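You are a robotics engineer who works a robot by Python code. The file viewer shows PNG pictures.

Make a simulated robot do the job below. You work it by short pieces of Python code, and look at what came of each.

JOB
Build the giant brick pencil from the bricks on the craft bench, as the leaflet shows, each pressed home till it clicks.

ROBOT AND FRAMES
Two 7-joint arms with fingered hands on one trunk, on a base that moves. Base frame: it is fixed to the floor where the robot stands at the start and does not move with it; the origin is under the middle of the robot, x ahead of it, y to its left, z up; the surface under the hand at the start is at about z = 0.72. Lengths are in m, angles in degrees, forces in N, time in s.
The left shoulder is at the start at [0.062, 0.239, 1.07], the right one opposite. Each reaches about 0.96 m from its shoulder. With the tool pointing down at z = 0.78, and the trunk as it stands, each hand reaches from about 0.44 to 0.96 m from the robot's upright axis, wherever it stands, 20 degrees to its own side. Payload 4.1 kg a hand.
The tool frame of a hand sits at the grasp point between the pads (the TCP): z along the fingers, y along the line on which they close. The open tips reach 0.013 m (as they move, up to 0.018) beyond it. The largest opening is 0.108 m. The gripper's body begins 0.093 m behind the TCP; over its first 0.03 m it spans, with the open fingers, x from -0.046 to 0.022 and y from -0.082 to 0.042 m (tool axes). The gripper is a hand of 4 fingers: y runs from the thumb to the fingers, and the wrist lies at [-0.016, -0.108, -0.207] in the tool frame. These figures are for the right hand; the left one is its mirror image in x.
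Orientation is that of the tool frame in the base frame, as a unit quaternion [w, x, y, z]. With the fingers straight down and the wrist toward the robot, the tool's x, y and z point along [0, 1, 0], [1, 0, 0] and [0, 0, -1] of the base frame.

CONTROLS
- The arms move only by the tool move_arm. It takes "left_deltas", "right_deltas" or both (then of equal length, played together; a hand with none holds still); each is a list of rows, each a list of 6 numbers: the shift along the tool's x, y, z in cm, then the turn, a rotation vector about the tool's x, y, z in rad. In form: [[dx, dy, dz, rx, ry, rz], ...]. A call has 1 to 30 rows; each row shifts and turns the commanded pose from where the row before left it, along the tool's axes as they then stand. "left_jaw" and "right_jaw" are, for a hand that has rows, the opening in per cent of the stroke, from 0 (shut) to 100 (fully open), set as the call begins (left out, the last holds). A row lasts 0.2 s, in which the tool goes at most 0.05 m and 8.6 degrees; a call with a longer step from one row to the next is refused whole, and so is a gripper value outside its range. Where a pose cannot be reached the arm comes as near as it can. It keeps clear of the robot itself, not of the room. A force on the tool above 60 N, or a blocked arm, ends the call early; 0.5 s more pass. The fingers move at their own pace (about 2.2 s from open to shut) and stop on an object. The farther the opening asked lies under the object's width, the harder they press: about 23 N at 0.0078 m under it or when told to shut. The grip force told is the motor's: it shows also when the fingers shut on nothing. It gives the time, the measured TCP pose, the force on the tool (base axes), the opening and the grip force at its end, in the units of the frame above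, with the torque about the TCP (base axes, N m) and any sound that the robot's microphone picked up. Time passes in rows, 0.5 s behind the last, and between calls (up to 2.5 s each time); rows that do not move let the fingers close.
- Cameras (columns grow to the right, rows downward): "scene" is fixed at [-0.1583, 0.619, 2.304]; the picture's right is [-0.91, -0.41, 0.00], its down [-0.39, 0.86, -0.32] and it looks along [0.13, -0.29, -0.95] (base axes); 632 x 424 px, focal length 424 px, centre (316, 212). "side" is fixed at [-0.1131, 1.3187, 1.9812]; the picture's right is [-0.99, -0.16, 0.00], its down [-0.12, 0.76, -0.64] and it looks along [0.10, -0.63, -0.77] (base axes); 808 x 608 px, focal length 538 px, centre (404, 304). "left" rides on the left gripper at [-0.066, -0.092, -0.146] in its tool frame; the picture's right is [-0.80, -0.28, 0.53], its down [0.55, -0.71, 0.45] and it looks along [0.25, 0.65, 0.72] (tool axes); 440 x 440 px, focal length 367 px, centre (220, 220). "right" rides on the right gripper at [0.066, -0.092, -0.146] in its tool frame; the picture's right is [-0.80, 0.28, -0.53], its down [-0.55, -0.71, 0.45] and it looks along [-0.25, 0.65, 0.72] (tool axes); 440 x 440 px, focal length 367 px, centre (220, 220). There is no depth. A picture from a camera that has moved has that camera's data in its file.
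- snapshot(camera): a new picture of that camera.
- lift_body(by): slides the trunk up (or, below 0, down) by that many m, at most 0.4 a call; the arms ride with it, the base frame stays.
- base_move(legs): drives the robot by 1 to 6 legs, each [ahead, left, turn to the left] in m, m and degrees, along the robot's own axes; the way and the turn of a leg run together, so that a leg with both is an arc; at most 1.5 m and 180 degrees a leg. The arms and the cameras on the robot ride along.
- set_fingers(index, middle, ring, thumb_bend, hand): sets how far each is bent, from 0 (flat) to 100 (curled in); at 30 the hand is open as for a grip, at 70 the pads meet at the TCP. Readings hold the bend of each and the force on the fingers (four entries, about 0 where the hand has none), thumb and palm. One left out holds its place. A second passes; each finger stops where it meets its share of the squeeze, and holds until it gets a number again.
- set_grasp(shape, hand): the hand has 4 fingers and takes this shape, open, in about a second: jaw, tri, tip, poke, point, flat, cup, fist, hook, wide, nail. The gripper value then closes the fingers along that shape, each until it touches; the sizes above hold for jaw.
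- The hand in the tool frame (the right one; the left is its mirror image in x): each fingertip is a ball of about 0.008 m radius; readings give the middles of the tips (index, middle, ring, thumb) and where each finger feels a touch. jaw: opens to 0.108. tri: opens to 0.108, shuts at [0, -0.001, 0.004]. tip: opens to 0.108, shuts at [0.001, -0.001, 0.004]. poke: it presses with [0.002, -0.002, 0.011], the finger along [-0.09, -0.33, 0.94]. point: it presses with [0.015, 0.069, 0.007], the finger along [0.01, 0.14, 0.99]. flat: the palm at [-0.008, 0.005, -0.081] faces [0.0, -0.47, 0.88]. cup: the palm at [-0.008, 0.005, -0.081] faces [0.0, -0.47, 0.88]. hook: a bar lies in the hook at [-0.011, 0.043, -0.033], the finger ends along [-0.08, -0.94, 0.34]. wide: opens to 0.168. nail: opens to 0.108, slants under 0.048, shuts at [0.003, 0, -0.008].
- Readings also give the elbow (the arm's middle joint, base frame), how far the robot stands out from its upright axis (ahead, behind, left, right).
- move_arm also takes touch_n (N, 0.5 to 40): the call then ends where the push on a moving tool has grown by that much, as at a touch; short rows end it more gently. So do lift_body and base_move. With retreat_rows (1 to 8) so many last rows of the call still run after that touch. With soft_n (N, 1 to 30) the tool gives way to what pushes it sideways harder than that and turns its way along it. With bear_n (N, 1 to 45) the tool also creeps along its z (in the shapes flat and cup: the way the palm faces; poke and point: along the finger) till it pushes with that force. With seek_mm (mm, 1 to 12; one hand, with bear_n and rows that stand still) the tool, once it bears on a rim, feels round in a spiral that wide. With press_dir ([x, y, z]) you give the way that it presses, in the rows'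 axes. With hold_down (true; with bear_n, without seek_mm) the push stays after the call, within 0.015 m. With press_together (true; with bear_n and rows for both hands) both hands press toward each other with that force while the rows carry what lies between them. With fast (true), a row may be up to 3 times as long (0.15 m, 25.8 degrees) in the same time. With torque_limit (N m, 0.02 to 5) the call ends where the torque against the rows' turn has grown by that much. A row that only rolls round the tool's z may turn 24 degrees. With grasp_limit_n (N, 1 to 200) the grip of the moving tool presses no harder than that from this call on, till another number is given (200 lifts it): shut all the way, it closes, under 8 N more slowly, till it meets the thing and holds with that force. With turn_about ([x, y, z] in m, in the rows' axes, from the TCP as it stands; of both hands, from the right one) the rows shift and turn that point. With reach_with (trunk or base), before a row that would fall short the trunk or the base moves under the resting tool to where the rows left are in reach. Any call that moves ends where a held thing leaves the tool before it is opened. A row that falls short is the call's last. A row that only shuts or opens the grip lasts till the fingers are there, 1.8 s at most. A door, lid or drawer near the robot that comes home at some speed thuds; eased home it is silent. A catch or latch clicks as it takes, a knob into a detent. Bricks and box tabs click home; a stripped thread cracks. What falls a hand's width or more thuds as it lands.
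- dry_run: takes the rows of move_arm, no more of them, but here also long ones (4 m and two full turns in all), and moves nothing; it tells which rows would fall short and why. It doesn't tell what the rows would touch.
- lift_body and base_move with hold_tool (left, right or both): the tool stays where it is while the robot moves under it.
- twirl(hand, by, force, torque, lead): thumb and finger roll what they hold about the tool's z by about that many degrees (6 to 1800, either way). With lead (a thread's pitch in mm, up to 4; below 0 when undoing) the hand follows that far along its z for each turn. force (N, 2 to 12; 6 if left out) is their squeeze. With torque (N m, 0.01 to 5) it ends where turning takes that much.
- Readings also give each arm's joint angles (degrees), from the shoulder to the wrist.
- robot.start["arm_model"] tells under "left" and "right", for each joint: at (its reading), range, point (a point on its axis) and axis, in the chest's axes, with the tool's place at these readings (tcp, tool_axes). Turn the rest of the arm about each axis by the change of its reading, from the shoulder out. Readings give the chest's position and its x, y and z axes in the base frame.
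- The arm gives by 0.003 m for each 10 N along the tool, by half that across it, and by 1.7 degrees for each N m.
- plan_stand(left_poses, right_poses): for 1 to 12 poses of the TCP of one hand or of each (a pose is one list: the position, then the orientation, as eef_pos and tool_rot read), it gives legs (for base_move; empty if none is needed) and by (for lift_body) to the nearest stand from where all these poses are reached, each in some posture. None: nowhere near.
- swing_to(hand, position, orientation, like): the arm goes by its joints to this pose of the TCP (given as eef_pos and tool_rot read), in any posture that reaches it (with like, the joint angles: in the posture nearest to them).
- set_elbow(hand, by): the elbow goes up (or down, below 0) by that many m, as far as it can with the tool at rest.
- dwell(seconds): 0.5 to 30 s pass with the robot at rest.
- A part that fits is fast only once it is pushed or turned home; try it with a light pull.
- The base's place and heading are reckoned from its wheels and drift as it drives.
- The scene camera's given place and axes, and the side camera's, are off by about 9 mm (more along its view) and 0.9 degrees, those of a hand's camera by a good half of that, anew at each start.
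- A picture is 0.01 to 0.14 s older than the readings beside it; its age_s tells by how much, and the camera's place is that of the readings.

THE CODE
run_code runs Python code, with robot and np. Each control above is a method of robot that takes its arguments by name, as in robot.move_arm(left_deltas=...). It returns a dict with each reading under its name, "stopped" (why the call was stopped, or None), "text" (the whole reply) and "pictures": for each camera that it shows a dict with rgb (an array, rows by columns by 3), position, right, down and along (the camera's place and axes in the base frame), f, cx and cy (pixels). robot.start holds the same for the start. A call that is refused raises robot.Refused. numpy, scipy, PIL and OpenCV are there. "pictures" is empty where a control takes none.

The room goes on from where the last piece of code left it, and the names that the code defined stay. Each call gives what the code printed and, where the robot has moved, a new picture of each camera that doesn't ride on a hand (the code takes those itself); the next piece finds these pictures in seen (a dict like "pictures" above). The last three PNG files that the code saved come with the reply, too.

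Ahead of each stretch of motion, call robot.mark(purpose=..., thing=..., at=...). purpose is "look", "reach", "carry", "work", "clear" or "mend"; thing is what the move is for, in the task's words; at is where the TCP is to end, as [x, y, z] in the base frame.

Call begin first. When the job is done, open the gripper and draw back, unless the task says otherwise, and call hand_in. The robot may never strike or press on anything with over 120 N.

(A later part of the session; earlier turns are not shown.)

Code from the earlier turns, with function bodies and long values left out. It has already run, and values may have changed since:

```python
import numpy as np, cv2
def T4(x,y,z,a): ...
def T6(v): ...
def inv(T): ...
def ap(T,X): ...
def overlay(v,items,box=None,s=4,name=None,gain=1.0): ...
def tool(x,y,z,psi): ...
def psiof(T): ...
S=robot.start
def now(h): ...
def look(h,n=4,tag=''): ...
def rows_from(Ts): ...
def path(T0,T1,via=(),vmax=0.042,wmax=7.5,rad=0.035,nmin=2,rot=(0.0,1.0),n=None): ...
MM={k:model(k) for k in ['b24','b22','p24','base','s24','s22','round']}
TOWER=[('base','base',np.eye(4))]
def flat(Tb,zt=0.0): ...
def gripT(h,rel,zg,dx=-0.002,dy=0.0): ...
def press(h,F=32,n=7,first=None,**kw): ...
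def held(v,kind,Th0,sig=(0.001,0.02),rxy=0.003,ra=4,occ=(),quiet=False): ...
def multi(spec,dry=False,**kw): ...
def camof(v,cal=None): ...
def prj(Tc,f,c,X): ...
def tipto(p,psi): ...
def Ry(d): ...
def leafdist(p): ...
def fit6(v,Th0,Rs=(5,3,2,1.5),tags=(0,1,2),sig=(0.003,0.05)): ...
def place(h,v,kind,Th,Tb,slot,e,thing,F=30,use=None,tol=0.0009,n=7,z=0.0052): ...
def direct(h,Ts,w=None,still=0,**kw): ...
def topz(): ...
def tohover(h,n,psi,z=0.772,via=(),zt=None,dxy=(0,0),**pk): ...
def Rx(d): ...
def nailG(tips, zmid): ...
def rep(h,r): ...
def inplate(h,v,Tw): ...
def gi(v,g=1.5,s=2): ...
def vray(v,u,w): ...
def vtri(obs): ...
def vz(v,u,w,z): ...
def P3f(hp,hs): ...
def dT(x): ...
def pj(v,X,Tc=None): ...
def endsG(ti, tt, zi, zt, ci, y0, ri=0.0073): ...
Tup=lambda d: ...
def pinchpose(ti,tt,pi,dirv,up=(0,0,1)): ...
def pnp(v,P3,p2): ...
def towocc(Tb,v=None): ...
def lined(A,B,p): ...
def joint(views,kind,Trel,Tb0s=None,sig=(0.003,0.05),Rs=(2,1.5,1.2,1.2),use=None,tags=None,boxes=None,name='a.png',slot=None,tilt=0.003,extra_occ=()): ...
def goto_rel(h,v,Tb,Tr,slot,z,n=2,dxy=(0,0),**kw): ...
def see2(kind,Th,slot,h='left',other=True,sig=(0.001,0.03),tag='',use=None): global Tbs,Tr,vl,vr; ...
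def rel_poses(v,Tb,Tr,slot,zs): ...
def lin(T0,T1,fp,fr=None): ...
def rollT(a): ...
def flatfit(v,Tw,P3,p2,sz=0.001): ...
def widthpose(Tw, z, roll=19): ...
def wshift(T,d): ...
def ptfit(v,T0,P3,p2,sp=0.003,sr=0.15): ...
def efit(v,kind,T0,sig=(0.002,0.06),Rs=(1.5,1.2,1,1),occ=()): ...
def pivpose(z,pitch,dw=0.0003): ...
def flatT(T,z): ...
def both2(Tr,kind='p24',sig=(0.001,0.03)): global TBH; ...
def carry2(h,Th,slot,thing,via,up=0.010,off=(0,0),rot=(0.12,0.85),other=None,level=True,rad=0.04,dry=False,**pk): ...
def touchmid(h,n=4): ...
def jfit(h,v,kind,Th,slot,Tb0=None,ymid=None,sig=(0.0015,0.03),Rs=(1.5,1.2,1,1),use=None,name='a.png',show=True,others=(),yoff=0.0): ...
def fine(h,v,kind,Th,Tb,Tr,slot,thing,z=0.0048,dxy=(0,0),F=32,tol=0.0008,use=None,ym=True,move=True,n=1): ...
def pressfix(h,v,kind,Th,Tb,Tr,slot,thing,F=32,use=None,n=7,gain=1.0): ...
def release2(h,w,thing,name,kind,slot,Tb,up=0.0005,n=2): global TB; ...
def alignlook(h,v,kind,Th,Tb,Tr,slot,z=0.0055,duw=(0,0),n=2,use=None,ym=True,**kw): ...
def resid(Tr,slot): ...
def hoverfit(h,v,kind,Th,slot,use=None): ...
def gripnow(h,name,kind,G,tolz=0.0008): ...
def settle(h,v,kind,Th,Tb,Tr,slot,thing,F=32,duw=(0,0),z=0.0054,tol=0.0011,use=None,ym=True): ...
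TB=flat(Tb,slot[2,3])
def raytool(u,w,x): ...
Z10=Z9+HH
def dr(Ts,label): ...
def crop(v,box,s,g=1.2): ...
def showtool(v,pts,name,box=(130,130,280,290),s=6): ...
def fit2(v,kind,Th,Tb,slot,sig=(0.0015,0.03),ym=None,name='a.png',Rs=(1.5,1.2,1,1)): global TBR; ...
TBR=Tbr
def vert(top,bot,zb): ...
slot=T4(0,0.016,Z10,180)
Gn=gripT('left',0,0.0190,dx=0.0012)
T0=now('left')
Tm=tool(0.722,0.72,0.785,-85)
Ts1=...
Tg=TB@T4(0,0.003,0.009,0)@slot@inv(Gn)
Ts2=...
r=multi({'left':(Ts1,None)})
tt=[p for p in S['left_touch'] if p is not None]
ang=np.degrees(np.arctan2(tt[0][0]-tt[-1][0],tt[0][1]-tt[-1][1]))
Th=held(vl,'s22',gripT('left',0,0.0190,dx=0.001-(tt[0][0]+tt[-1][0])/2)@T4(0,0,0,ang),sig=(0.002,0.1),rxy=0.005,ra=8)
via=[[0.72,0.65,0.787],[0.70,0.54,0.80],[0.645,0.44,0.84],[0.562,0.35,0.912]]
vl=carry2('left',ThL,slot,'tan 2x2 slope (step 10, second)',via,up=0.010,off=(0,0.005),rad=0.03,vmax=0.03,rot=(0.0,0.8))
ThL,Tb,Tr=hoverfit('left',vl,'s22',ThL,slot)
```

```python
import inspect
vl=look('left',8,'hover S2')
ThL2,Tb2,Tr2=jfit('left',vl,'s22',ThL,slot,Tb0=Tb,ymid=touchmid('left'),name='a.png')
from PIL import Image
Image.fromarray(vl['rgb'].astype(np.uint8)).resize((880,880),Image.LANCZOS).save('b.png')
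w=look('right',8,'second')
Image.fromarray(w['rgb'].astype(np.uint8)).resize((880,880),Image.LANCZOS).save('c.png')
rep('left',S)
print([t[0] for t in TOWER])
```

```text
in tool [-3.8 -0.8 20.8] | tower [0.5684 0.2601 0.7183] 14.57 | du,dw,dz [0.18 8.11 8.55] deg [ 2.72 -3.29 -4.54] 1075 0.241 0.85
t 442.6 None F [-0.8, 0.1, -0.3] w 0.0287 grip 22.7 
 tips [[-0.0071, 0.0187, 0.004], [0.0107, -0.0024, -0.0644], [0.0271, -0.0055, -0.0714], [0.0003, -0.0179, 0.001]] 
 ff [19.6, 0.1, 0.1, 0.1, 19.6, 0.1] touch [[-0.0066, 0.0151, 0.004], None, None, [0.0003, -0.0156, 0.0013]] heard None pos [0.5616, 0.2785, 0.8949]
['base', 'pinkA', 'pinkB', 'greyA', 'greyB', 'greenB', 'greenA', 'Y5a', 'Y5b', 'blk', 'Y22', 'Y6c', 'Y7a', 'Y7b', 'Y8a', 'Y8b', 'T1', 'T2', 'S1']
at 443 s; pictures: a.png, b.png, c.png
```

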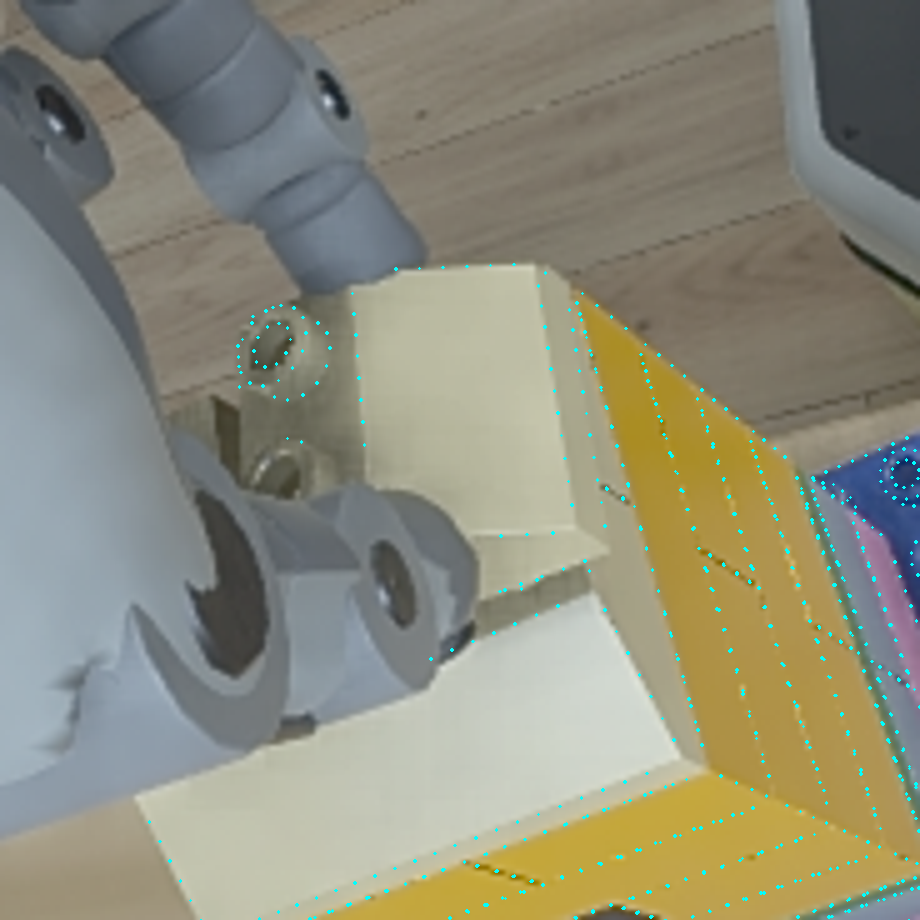

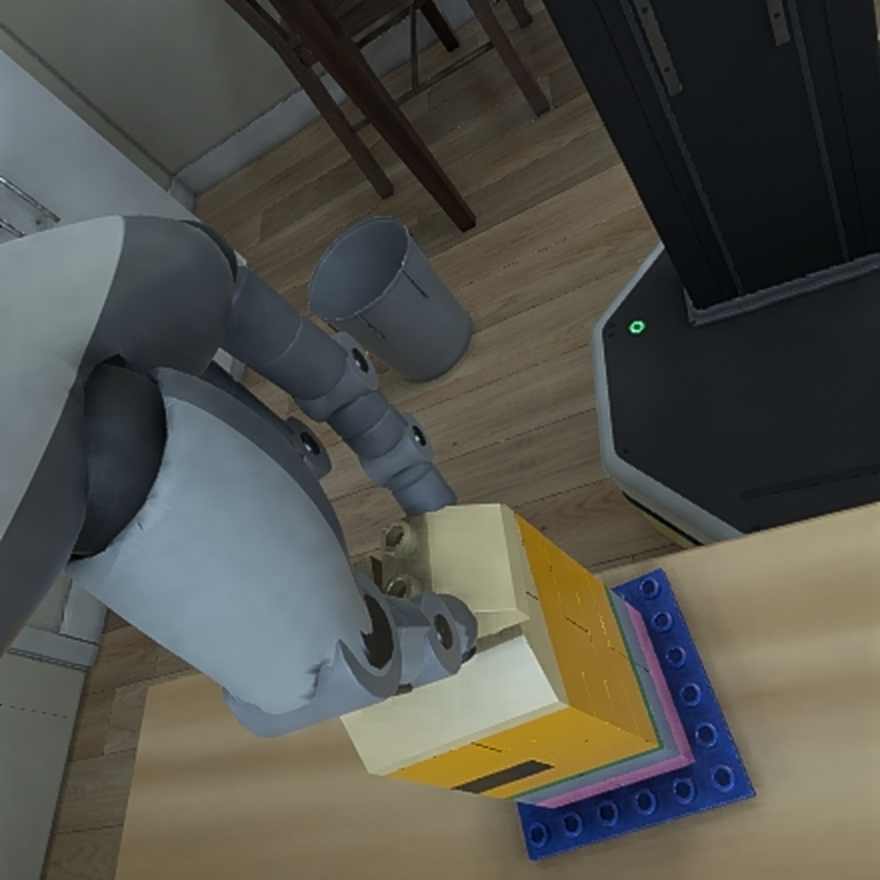

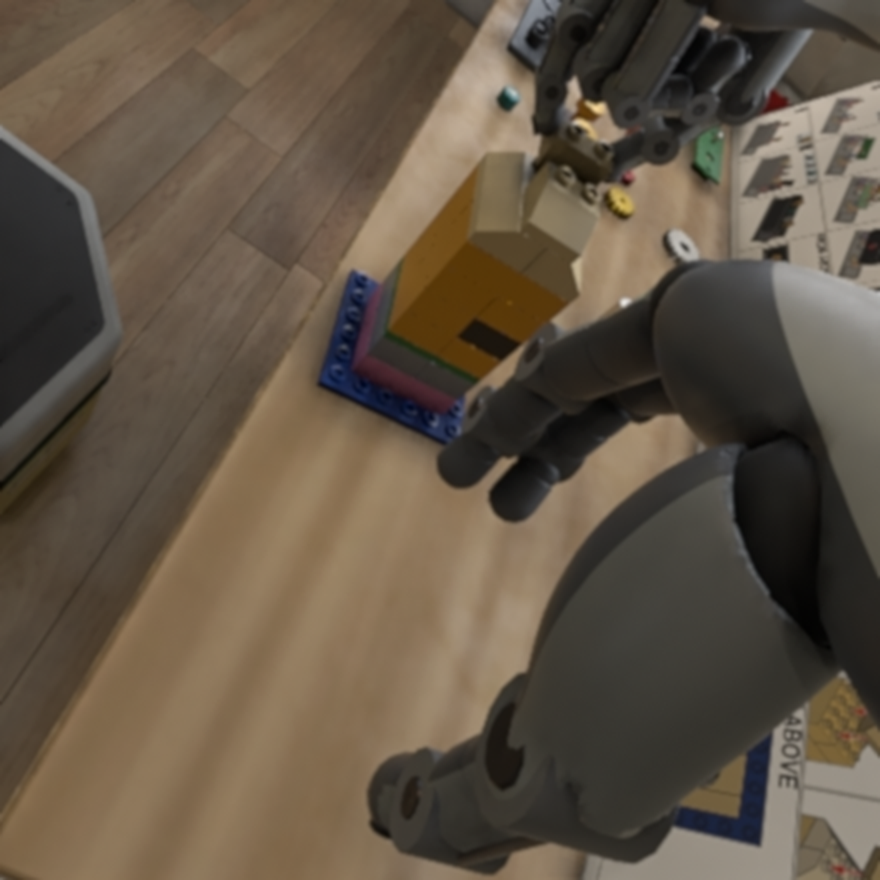

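```python
ThL,Tb,Tr=ThL2,Tb2,Tr2
thing='second tan slope (step 10)'
robot.mark(purpose='carry',thing=thing,at=[float(x) for x in (Tb@slot@inv(ThL))[:3,3]])
vl,ThL,Tb,Tr=alignlook('left',vl,'s22',ThL,Tb,Tr,slot,z=0.0060,duw=(0,0.0010),n=4)
rep('left',S)
w=look('right',8,'second')
Image.fromarray(w['rgb'][40:160,220:340].astype(np.uint8)).resize((840,840),Image.LANCZOS).save('c.png')
```

```text
left rows 4 t 443.9 pos [0.5648 0.2723 0.893 ] psi -153.02 F [-0.3, 0.8, 0.5] w 0.0256 stop None heard None
in tool [-3.3 -1.1 21. ] | tower [0.5674 0.2553 0.7184] 16.95 | du,dw,dz [2.64 3.92 6.2 ] deg [-0.28 -0.38 -2.97] 1055 0.275 0.85
F [-0.3, 0.8, 0.5] ff [22.3, 0.0, 0.0, 0.1, 22.3, 0.0]
t 443.9 None F [-0.3, 0.8, 0.5] w 0.0256 grip 23.1 
 tips [[-0.0001, 0.0189, 0.0039], [0.0092, -0.0023, -0.0636], [0.0271, -0.0055, -0.0714], [0.0, -0.0193, 0.0024]] 
 ff [22.3, 0.0, 0.0, 0.1, 22.3, 0.0] touch [[-0.0005, 0.0143, 0.003], None, None, [-0.0002, -0.0166, 0.0022]] heard None pos [0.5648, 0.2733, 0.8931]
at 444 s; pictures: scene, side, a.png, c.png
```

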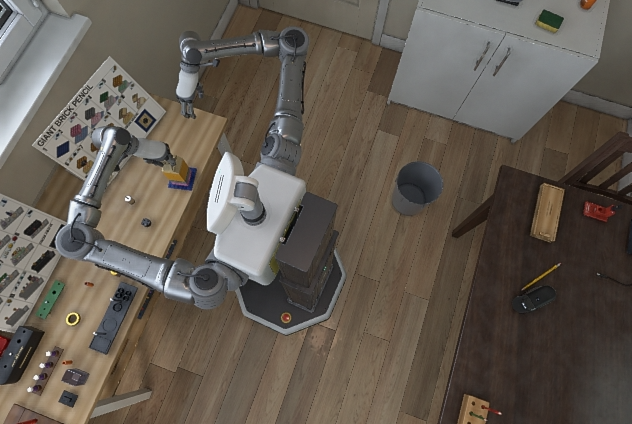

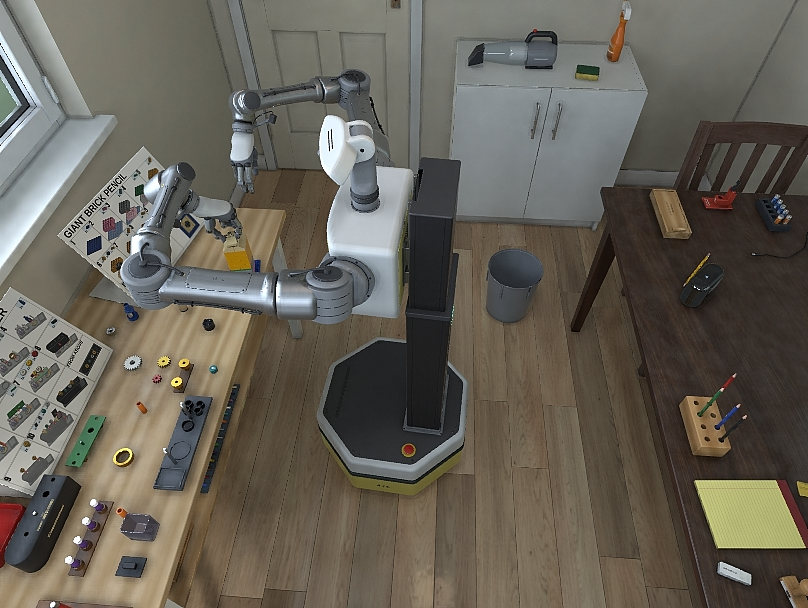

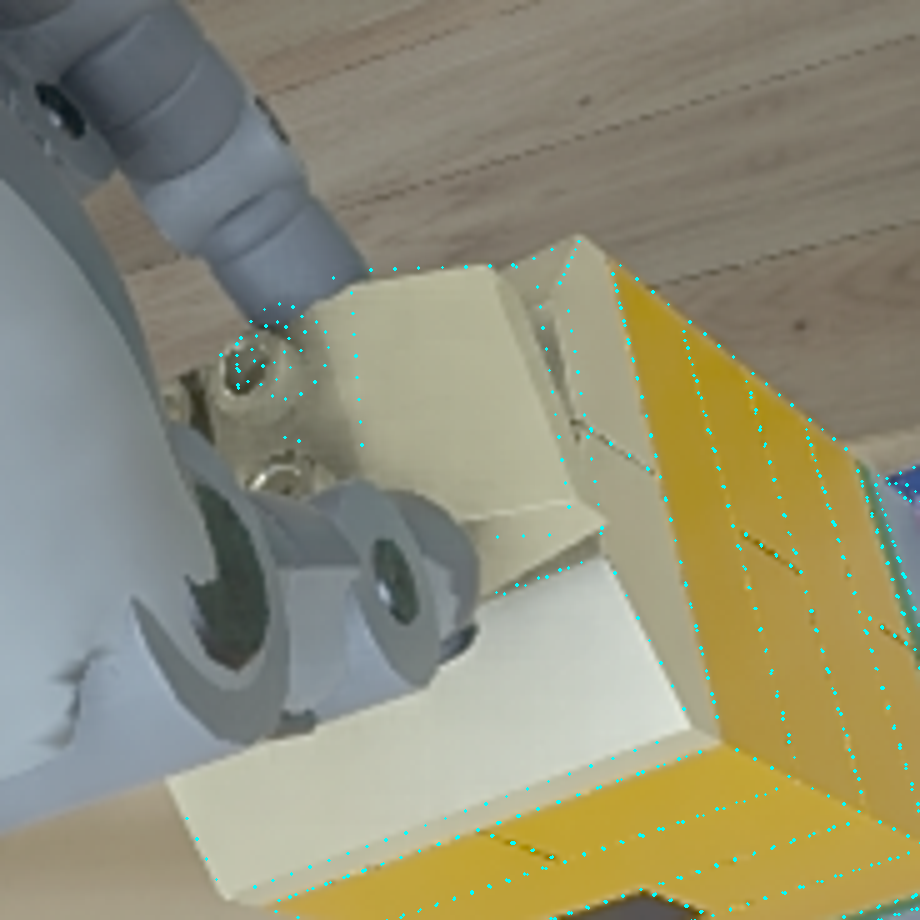

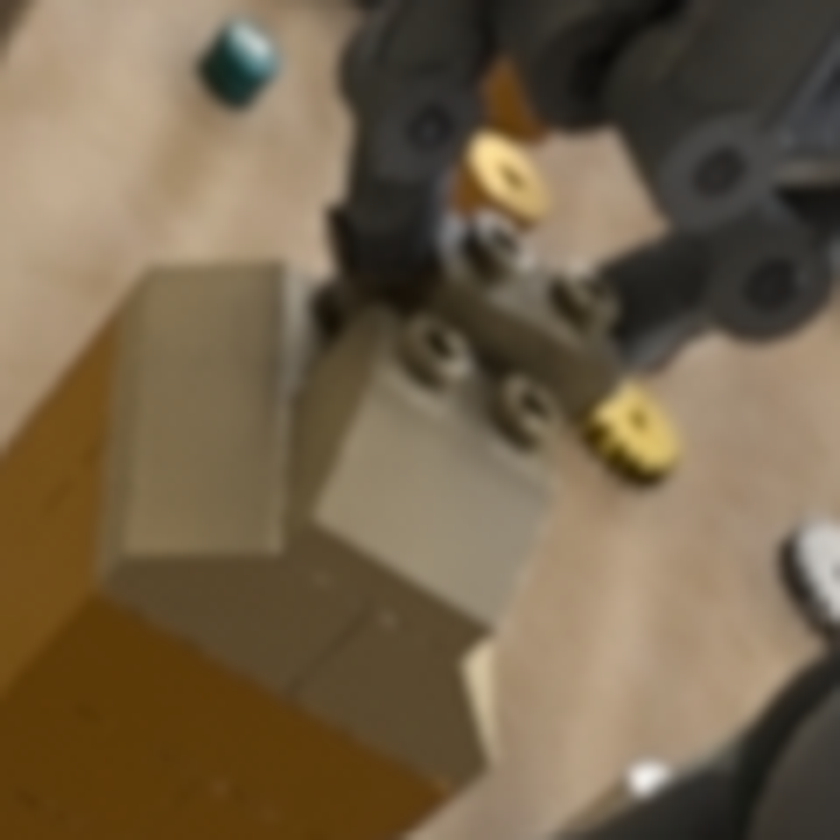

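```python
vl=look('left',8,'S2 refit')
best=[]
for dy in [-14,-10,-6,0,6,10,14]:
  for tx in [-6,0,6]:
    T0=ThL@T4(0,0,0.017,0)@T6([0,0,0,np.radians(tx),0,np.radians(dy)])@T4(0,0,-0.017,0)
    print(dy,tx,end=' ')
    try:
        a,b,c=jfit('left',vl,'s22',T0,slot,Tb0=Tb,ymid=touchmid('left'),sig=(0.003,0.08),Rs=(3,2.5,2,1.5,1.2,1),show=False)
        best.append((dy,tx,a,b,c))
    except Exception as e: print(e)
```

```text
-14 -6 in tool [-5.9 -1.4 18.9] | tower [0.5673 0.2552 0.7182] 16.95 | du,dw,dz [2.66 6.68 8.25] deg [  5.85  -0.21 -16.5 ] 1051 0.271 0.85
-14 0 in tool [-3.5 -1.  19.4] | tower [0.5674 0.2552 0.7183] 16.95 | du,dw,dz [2.67 4.2  7.83] deg [  0.22  -0.07 -16.23] 1049 0.269 0.86
-14 6 in tool [-3.  -0.4 19.7] | tower [0.5674 0.2552 0.7183] 16.95 | du,dw,dz [2.06 3.64 7.57] deg [ -5.33   1.73 -15.05] 1053 0.271 0.86
-10 -6 in tool [-4.7 -1.2 20.8] | tower [0.5673 0.2552 0.7182] 16.95 | du,dw,dz [2.54 5.4  6.44] deg [ 6.1   0.63 -9.04] 1059 0.271 0.85
-10 0 in tool [-4.1 -0.9 21.3] | tower [0.5674 0.2552 0.7183] 16.95 | du,dw,dz [2.35 4.66 5.87] deg [  2.38   1.15 -10.95] 1049 0.269 0.86
-10 6 in tool [-2.7 -0.6 19.8] | tower [0.5674 0.2552 0.7183] 16.95 | du,dw,dz [2.37 3.31 7.42] deg [ -6.3    0.23 -12.17] 1056 0.27 0.86
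-6 -6 in tool [-3.9 -1.3 20.7] | tower [0.5673 0.2552 0.7182] 16.95 | du,dw,dz [2.8  4.59 6.49] deg [ 4.52 -0.43 -7.12] 1057 0.271 0.85
-6 0 in tool [-3.3 -0.9 20.9] | tower [0.5673 0.2552 0.7183] 16.95 | du,dw,dz [2.54 3.89 6.33] deg [ 1.91  0.76 -6.57] 1063 0.273 0.85
-6 6 in tool [-1.  -0.3 20.9] | tower [0.5674 0.2553 0.7185] 16.96 | du,dw,dz [2.3  1.54 6.29] deg [-4.92  2.29 -6.28] 1065 0.276 0.85
0 -6 in tool [-4.1 -1.4 22.3] | tower [0.5673 0.2552 0.7183] 16.95 | du,dw,dz [2.82 4.68 4.91] deg [ 7.02 -0.73 -3.27] 1056 0.266 0.85
0 0 in tool [-1.7 -1.  21.4] | tower [0.5674 0.2553 0.7184] 16.95 | du,dw,dz [2.82 2.36 5.83] deg [-0.68 -0.13 -1.03] 1070 0.278 0.86
0 6 in tool [-1.6 -0.5 20.9] | tower [0.5674 0.2553 0.7184] 16.95 | du,dw,dz [2.35 2.2  6.39] deg [-6.58  1.39 -1.43] 1074 0.278 0.85
6 -6 in tool [-2.8 -1.7 20.5] | tower [0.5674 0.2553 0.7184] 16.95 | du,dw,dz [3.36 3.62 6.59] deg [ 3.03 -3.15  4.54] 1074 0.273 0.85
6 0 in tool [-2.6 -1.6 20.6] | tower [0.5674 0.2553 0.7184] 16.95 | du,dw,dz [3.3  3.35 6.56] deg [ 1.62 -2.82  4.89] 1075 0.272 0.85
6 6 in tool [-1.6 -0.8 22.5] | tower [0.5674 0.2553 0.7184] 16.95 | du,dw,dz [2.59 2.11 4.79] deg [-2.92  0.63  2.6 ] 1062 0.272 0.85
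10 -6 in tool [-3.5 -1.5 21.6] | tower [0.5674 0.2552 0.7183] 16.95 | du,dw,dz [2.95 4.18 5.52] deg [ 1.85 -2.12  9.22] 1067 0.273 0.86
10 0 in tool [-2.5 -1.6 20.6] | tower [0.5674 0.2553 0.7184] 16.95 | du,dw,dz [3.31 3.3  6.58] deg [ 1.42 -2.82  5.11] 1074 0.273 0.86
10 6 in tool [-2.3 -1.4 20.5] | tower [0.5674 0.2553 0.7184] 16.95 | du,dw,dz [3.19 3.05 6.64] deg [-5.41 -2.71  9.64] 1076 0.274 0.86
14 -6 in tool [-3.8 -1.4 22.2] | tower [0.5674 0.2552 0.7183] 16.95 | du,dw,dz [2.84 4.42 4.97] deg [ 3.96 -1.74 10.21] 1065 0.272 0.86
14 0 in tool [-3.  -1.6 21.1] | tower [0.5674 0.2553 0.7184] 16.95 | du,dw,dz [3.22 3.68 6.01] deg [-1.49 -3.18 10.02] 1073 0.274 0.85
14 6 in tool [-1.1 -0.9 20.8] | tower [0.5674 0.2553 0.7184] 16.95 | du,dw,dz [2.86 1.77 6.42] deg [-7.83 -0.07 12.71] 1075 0.27 0.85
at 444 s; pictures: none, as the robot has not moved
```

```python
import cv2
im=vl['rgb'].astype(np.float32)
x0,y0,x1,y1=170,235,300,345
c=cv2.resize(im[y0:y1,x0:x1],None,fx=8,fy=8,interpolation=cv2.INTER_CUBIC)
c=np.clip((c-60)*1.7,0,255).astype(np.uint8)
Image.fromarray(c).save('a.png')
print(MM['s22'].keys())
m=MM['s22']
for k in m:
    print(k, getattr(m[k],'shape',m[k] if not isinstance(m[k],list) else len(m[k])))
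```

```text
dict_keys(['P', 'T', 'tag', 'planes', 'studs', 'h', 'kind', 'D'])
P (185, 3)
T (185, 3)
tag (185,)
planes (7, 4)
studs (2, 2)
h 0.0192
kind s22
D {'p': 0.016, 'h': 0.0192, 'hp': 0.0064, 'hb': 0.0064, 'rs': 0.0046, 'ri': 0.0025, 'hs': 0.0042, 'gap': 0.0001, 'lip': 0.0066}
at 444 s; pictures: a.png
```

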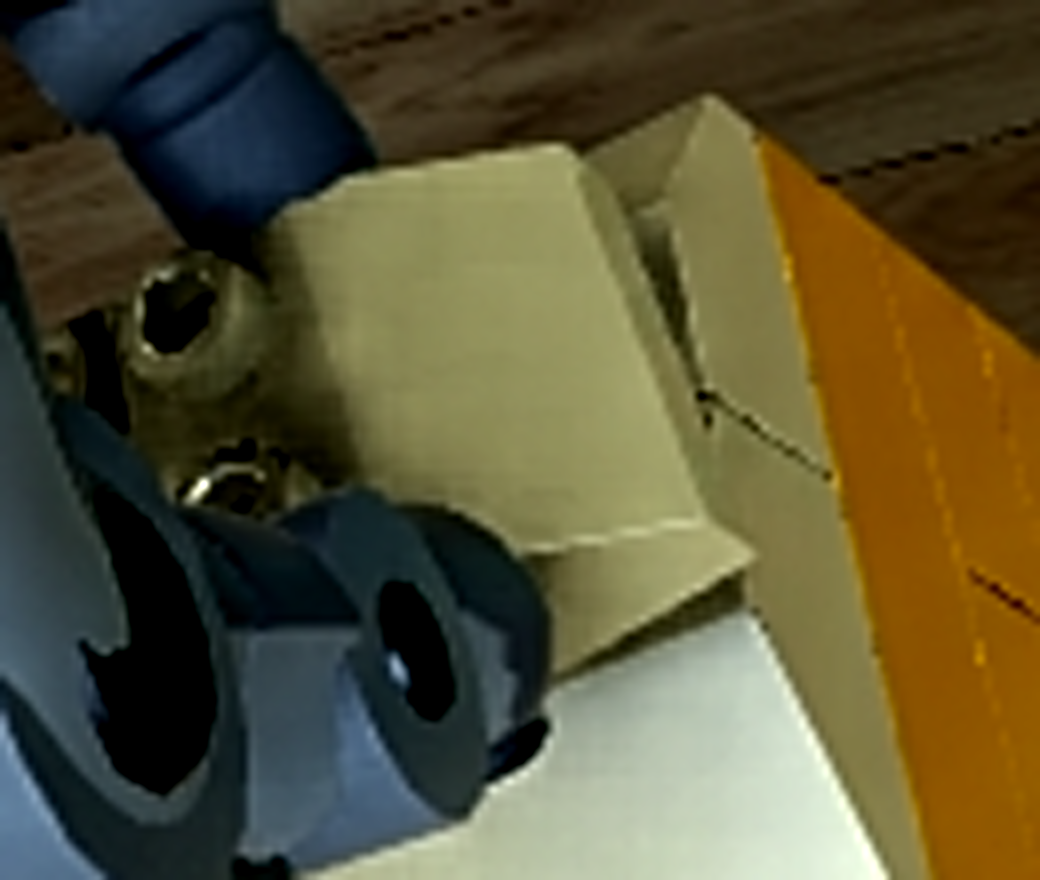

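```python
from scipy.optimize import least_squares
print(m['studs'])
P=np.array([[-.0159,-.0159,.0066],[-.0159,-.0159,0],[.0159,-.0159,.0066],[.008,.008,.0234],[-.008,.008,.0234],[.0159,0,.0192]])
px=np.array([[700,520],[755,555],[570,145],[178,310],[232,500],[288,205]])/8+[x0,y0]-0.5
def res(x):
    T=vl['tl']@ThL@T6(x)
    r=(pj(vl,ap(T,P))-px).ravel()
    return np.r_[r,(ap(ThL@T6(x),np.array([[0,0,0.017]]))[0,1]-touchmid('left'))/0.0004]
s=least_squares(res,np.zeros(6),x_scale=[1e-3]*3+[1e-2]*3)
print(s.fun.round(2))
T0=ThL@T6(s.x)
print(resid(inv(Tb)@vl['tl']@T0,slot))
a,b,c_=jfit('left',vl,'s22',T0,slot,Tb0=Tb,ymid=None,sig=(0.001,0.03),Rs=(1.5,1.2,1,1),show=True)
for t in (S['left_touch'][0],S['left_touch'][3]): print((ap(inv(a),np.array([t]))*1000).round(1))
```

```text
[[-0.008  0.008]
 [ 0.008  0.008]]
[ 1.04 -0.41  0.71  0.26  0.09  1.03 -0.06  0.44 -1.35  0.71 -0.26 -1.58
  0.5 ]
(array([0.00411727, 0.00218588, 0.00748639]), array([-1.78497784, -3.57033419, 10.51005775]))
in tool [-1.3 -2.  19.6] | tower [0.5674 0.2553 0.7184] 16.95 | du,dw,dz [3.99 2.2  7.5 ] deg [-2.   -3.11 10.51] 1086 0.268 0.86
[[14.4  0.5 18.4]]
[[-16.4   0.9  15.7]]
at 444 s; pictures: a.png
```

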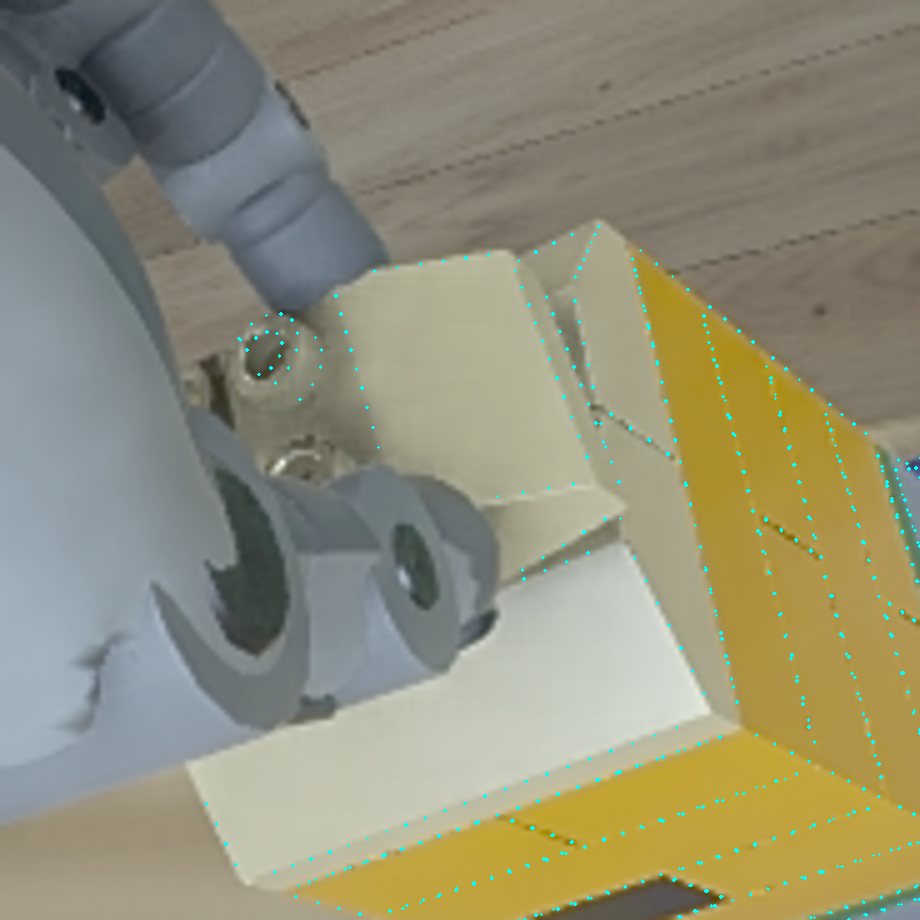

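```python
ThL,Tb,Tr=a,b,c_
TB=flat(Tb,slot[2,3])
T1=(Tb@T4(0,0.0008,0,0)@slot@T4(0,0,0.006,0))@inv(Tb@Tr)@vl['tl']
print(T1[:3,3],psiof(T1),np.degrees(T1[:2,2]))
d=robot.dry_run(left_deltas=rows_from(path(vl['tl'],T1,n=5)))['text']; print(d)
if 'every row is in reach' in d:
    robot.mark(purpose='carry',thing=thing,at=[float(x) for x in T1[:3,3]-[0,0,0.006]])
    vl,ThL,Tb,Tr=alignlook('left',vl,'s22',ThL,Tb,Tr,slot,z=0.0060,duw=(0,0.0008),n=5,ym=False)
    rep('left',S)
    w=look('right',8,'second')
    Image.fromarray(w['rgb'][40:160,220:340].astype(np.uint8)).resize((840,840),Image.LANCZOS).save('c.png')
```

```text
[0.56245679 0.2694467  0.89145636] -163.32423296161025 [-5.80657428 -2.28226826]
every row is in reach
left fingertips at the last pose, as now bent (base frame): [[0.543, 0.265, 0.889], [0.573, 0.265, 0.954], [0.581, 0.249, 0.961], [0.579, 0.276, 0.887]]
left rows 5 t 445.6 pos [0.5617 0.2697 0.8906] psi -163.58 F [0.5, -0.7, -0.6] w 0.0248 stop None heard None
in tool [-2.1 -1.8 19.5] | tower [0.5676 0.2551 0.7177] 16.9 | du,dw,dz [-0.99  2.37  6.08] deg [-0.45  0.74 -0.45] 1011 0.275 0.85
F [0.5, -0.7, -0.6] ff [20.1, 0.0, 0.1, 0.0, 20.1, 0.0]
t 445.6 None F [0.5, -0.7, -0.6] w 0.0248 grip 23.4 
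 tips [[0.0002, 0.0204, 0.0034], [0.0092, -0.0023, -0.0636], [0.0271, -0.0055, -0.0714], [0.0, -0.0183, 0.002]] 
 ff [20.1, 0.0, 0.1, 0.0, 20.1, 0.0] touch [[0.0007, 0.015, 0.0039], None, None, [0.0003, -0.0162, 0.0014]] heard None pos [0.5621, 0.2699, 0.8918]
at 446 s; pictures: scene, side, a.png, c.png
```

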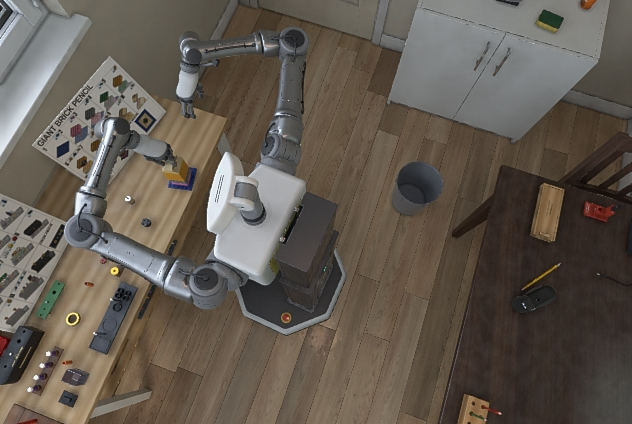

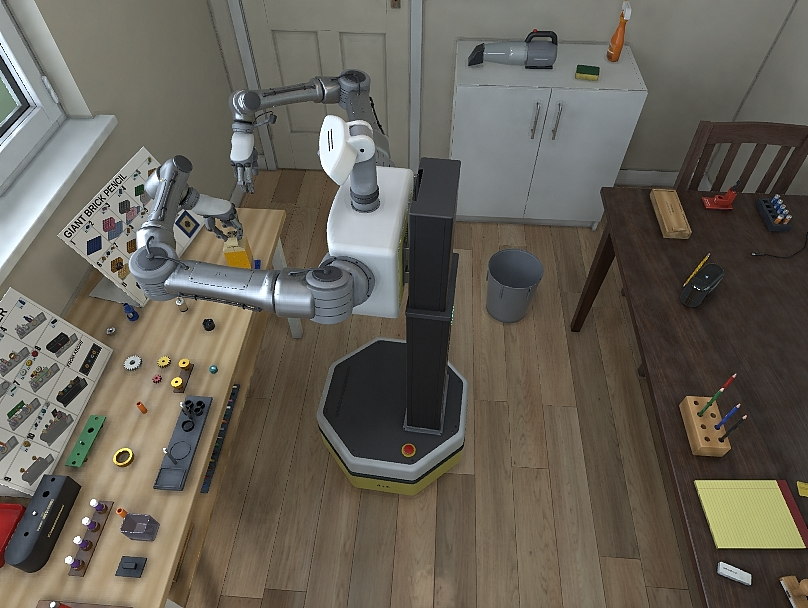

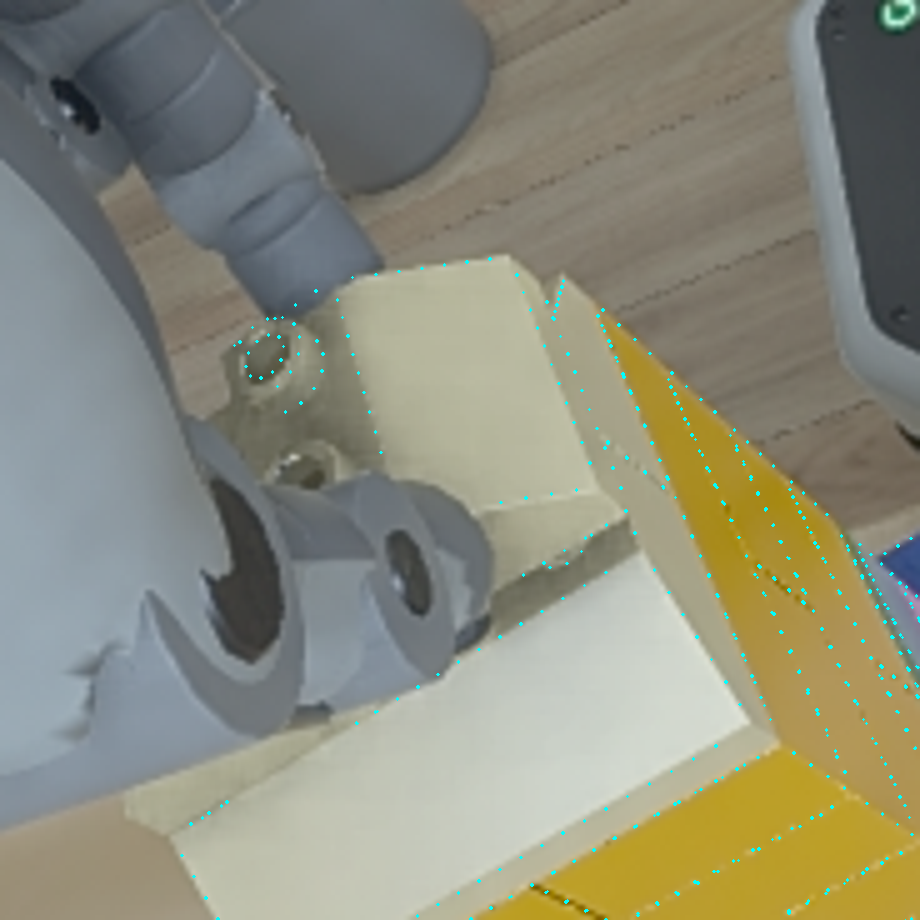

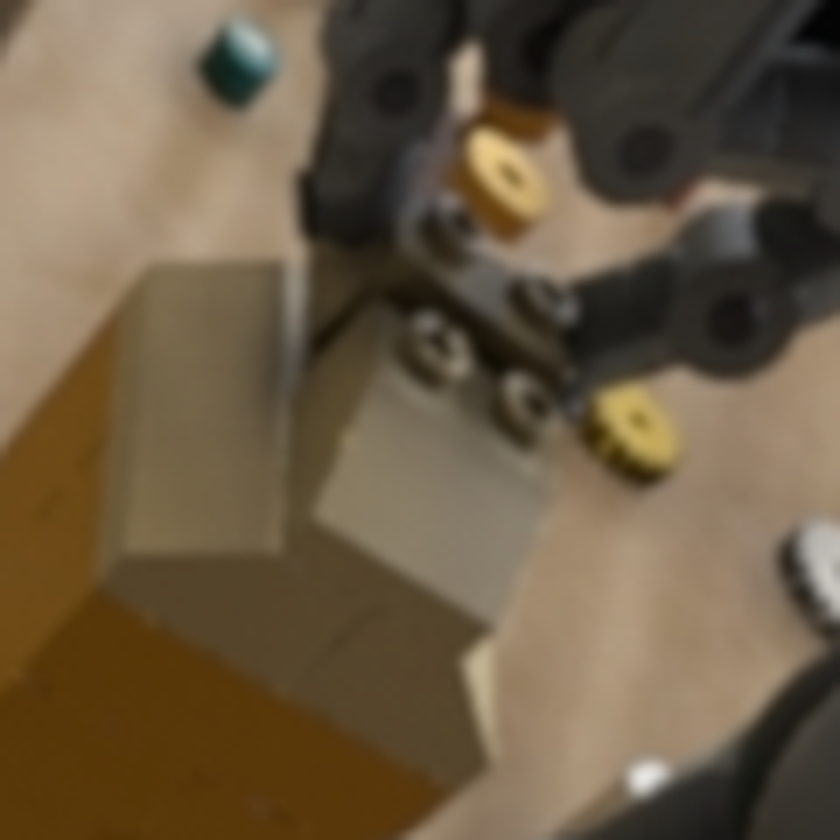

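```python
vl=look('left',10,'S2')
print('touchmid',touchmid('left'))
A=jfit('left',vl,'s22',ThL,slot,Tb0=Tb,ymid=None,show=False)
B=jfit('left',vl,'s22',ThL,slot,Tb0=Tb,ymid=touchmid('left'),Rs=(2,1.5,1.2,1,1),name='b.png')
TBR=TBR@inv(flat(Tb2,slot[2,3]))@flat(Tb,slot[2,3])
C=fit2(vl,'s22',ThL,Tb,slot)
for X in (A,B,C):
    for t in (S['left_touch'][0],S['left_touch'][3]): print((ap(inv(X[0]),np.array([t]))*1000).round(1),end=' ')
    for t in (0,3): print((ap(inv(X[0]),np.array([S['left_fingertips'][t]]))*1000).round(1),end=' ') if 'left_fingertips' in S else None
    print()
print([k for k in S if 'left' in k])
```

```text
touchmid -0.00039999999999999953
in tool [-2.1 -1.9 19.4] | tower [0.5676 0.2551 0.7176] 16.9 | du,dw,dz [-0.89  2.38  6.27] deg [-0.74  1.24 -0.68] 1007 0.267 0.85
in tool [-2.  -1.5 19.8] | tower [0.5676 0.2551 0.7176] 16.9 | du,dw,dz [-1.3   2.29  5.88] deg [-0.46  0.97 -0.53] 1004 0.267 0.85
in tool [-2.1 -1.7 19.6] | tower [0.5676 0.2551 0.7177] 16.9 | du,dw,dz [-1.15  2.35  5.91] deg [-0.32  2.   -1.3 ] 2010 0.291 0.82
[[15.4  2.9 17. ]] [[-15.9   2.4  16.6]] [[20.7  2.5 18. ]] [[-18.    2.1  15.8]] 
[[14.9  2.7 17.5]] [[-16.4   2.3  16.9]] [[20.2  2.2 18.5]] [[-18.4   2.   16.1]] 
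[[15.4  3.  17. ]] [[-15.9   2.1  17. ]] [[20.7  2.5 18. ]] [[-18.    1.8  16.3]] 
['left_eef_pos', 'left_tool_rot', 'left_ft_force', 'left_moment', 'left_gripper_width', 'left_grip_force', 'left_shape', 'left_bend', 'left_finger forces', 'left_fingertips', 'left_touch', 'left_joint angles', 'left_elbow', "left joints allow a turn about the tool's z of", 'trunk travel left (down, up)']
at 446 s; pictures: b.png, a.png, c.png
```

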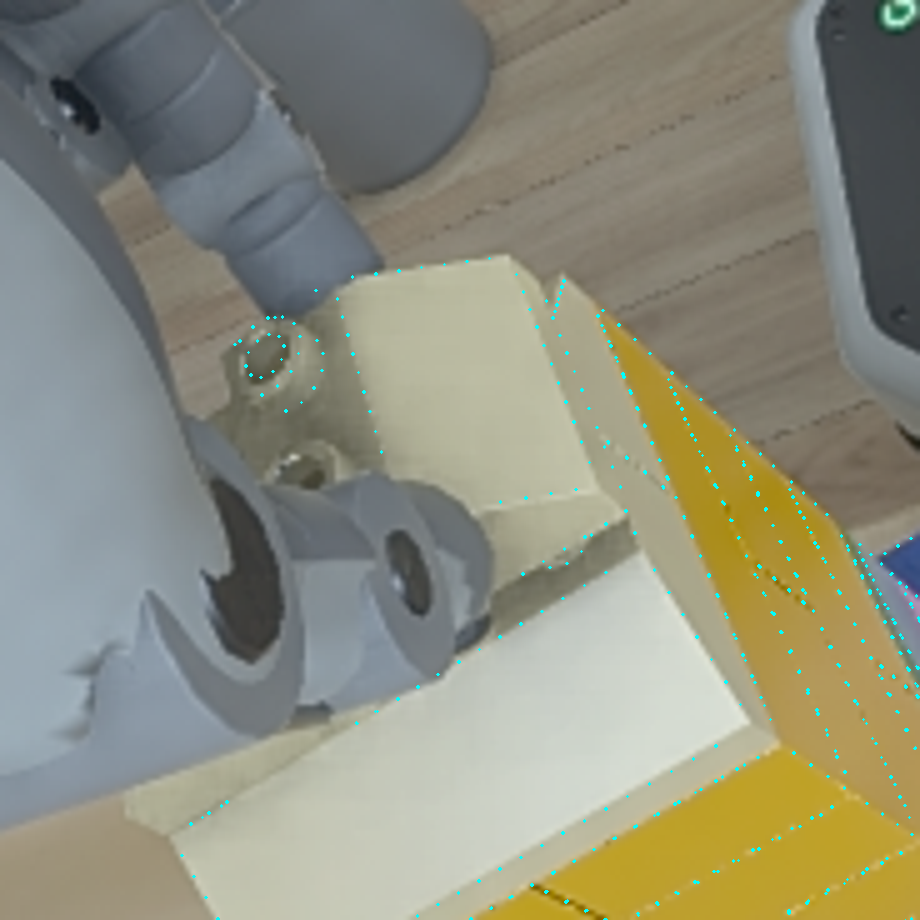

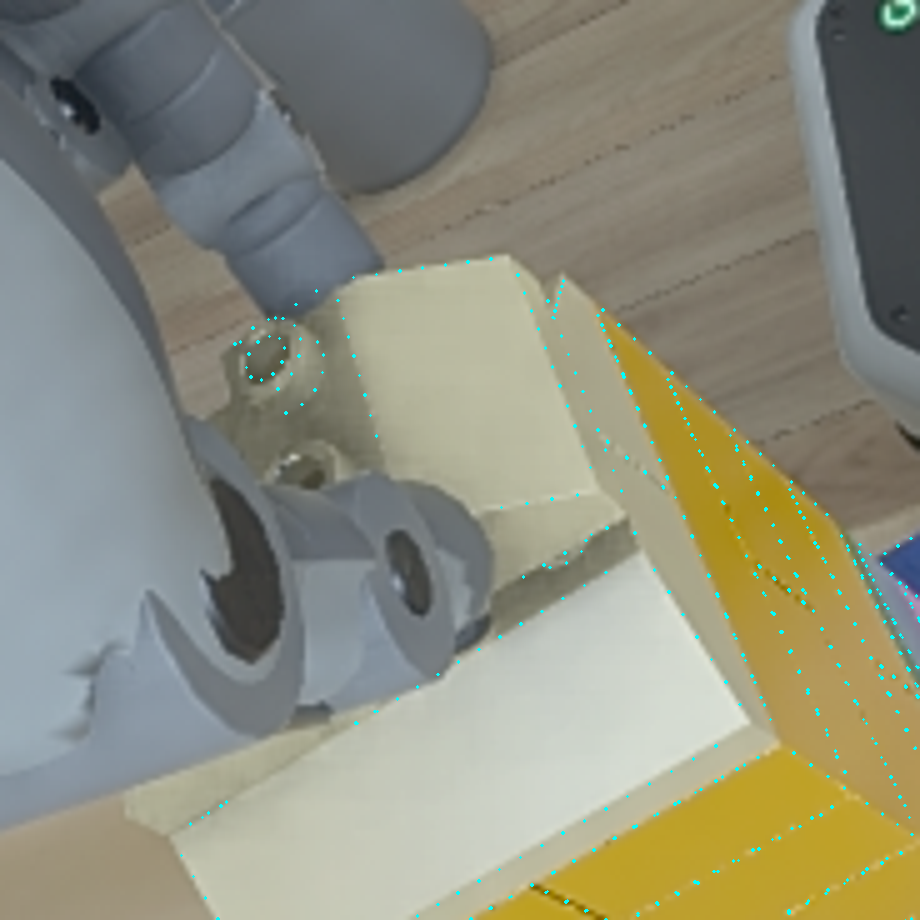

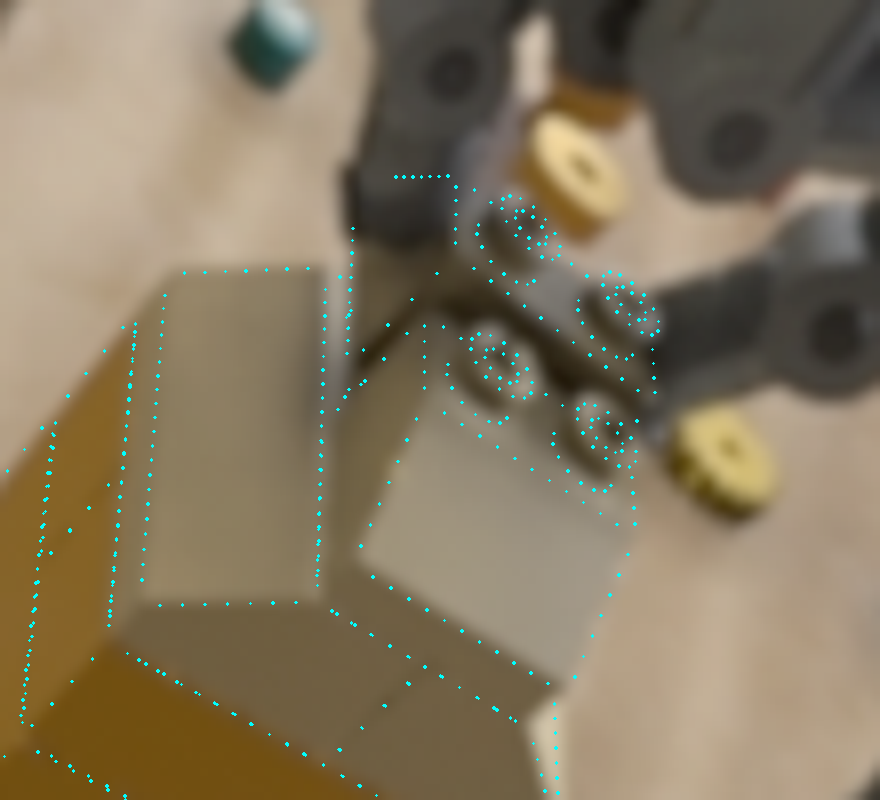

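```python
ThL,Tb,Tr=B
def pressv(h,v,kind,Th,Tb,Tr,slot,thing,F=24,n=7,gain=0.8):
    d=Tb[:3,:3]@np.r_[slot[:2,3]-Tr[:2,3],0]*gain; R=v['tl'][:3,:3]; dt=R.T@d*100
    robot.mark(purpose='work',thing=thing,at=[float(x) for x in now(h)[:3,3]-[0,0,Tr[2,3]-slot[2,3]]])
    r=press(h,F,n-1,first=[float(x) for x in dt]+[0,0,0],press_dir=[float(x) for x in R.T@np.array([0,0,-1.])])
    v=look(h,6,'pressed'); Th,Tb,Tr=jfit(h,v,kind,Th@T4(0,0,0.001,0),slot,Tb0=None,ymid=None,sig=(0.002,0.02),Rs=(2.5,2,1.5,1.2,1),name='b.png')
    return v,Th,Tb,Tr,'click' in str(r.get('heard'))
TB=flat(Tb,slot[2,3])
vl,ThL,Tb,Tr=alignlook('left',vl,'s22',ThL,Tb,Tr,slot,z=0.0052,duw=(0,0.0002),n=2,ym=True)
TB=flat(Tb,slot[2,3])
d,a=resid(Tr,slot); ok=False
if np.abs(d[:2]).max()<0.0011 and abs(a[2])<1.5 and d[2]>0.003:
    vl,ThL,Tb,Tr,ok=pressv('left',vl,'s22',ThL,Tb,Tr,slot,thing,F=24)
print(ok); rep('left',S)
w=look('right',8,'second')
Image.fromarray(w['rgb'][40:160,220:340].astype(np.uint8)).resize((840,840),Image.LANCZOS).save('c.png')
```

```text
left rows 2 t 446.5 pos [0.5624 0.2688 0.8901] psi -163.06 F [0.7, 0.1, 0.3] w 0.0248 stop None heard None
in tool [-2.2 -1.6 19.8] | tower [0.5661 0.2562 0.7186] 16.69 | du,dw,dz [0.26 0.08 4.37] deg [-0.06  0.73  0.27] 1051 0.263 0.84
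F [0.7, 0.1, 0.3] ff [19.1, 0.0, 0.0, 0.0, 19.4, 0.0]
press t 448.5 HEARD click F [0.4, 2.0, 24.2] M [0.0, -0.12, -0.02] ff [23.5, 0.0, 0.0, 0.1, 24.5, 0.1] touch [[-0.0006, 0.0155, 0.0031], None, None, [-0.0001, -0.0155, 0.001]] None
in tool [-2.5 -0.9 17.8] | tower [0.5655 0.2565 0.7181] 16.4 | du,dw,dz [-0.33 -0.21  0.15] deg [-0.36  0.47  0.19] 1053 0.29 0.83
True
t 448.5 None F [0.4, 2.0, 24.2] w 0.0276 grip 22.7 
 tips [[0.0002, 0.0204, 0.0034], [0.0092, -0.0023, -0.0636], [0.0271, -0.0055, -0.0714], [0.0004, -0.018, 0.0012]] 
 ff [23.5, 0.0, 0.0, 0.1, 24.5, 0.1] touch [[-0.0006, 0.0155, 0.0031], None, None, [-0.0001, -0.0155, 0.001]] heard click pos [0.562, 0.2681, 0.8834]
at 448 s; pictures: scene, side, a.png, b.png, c.png
```

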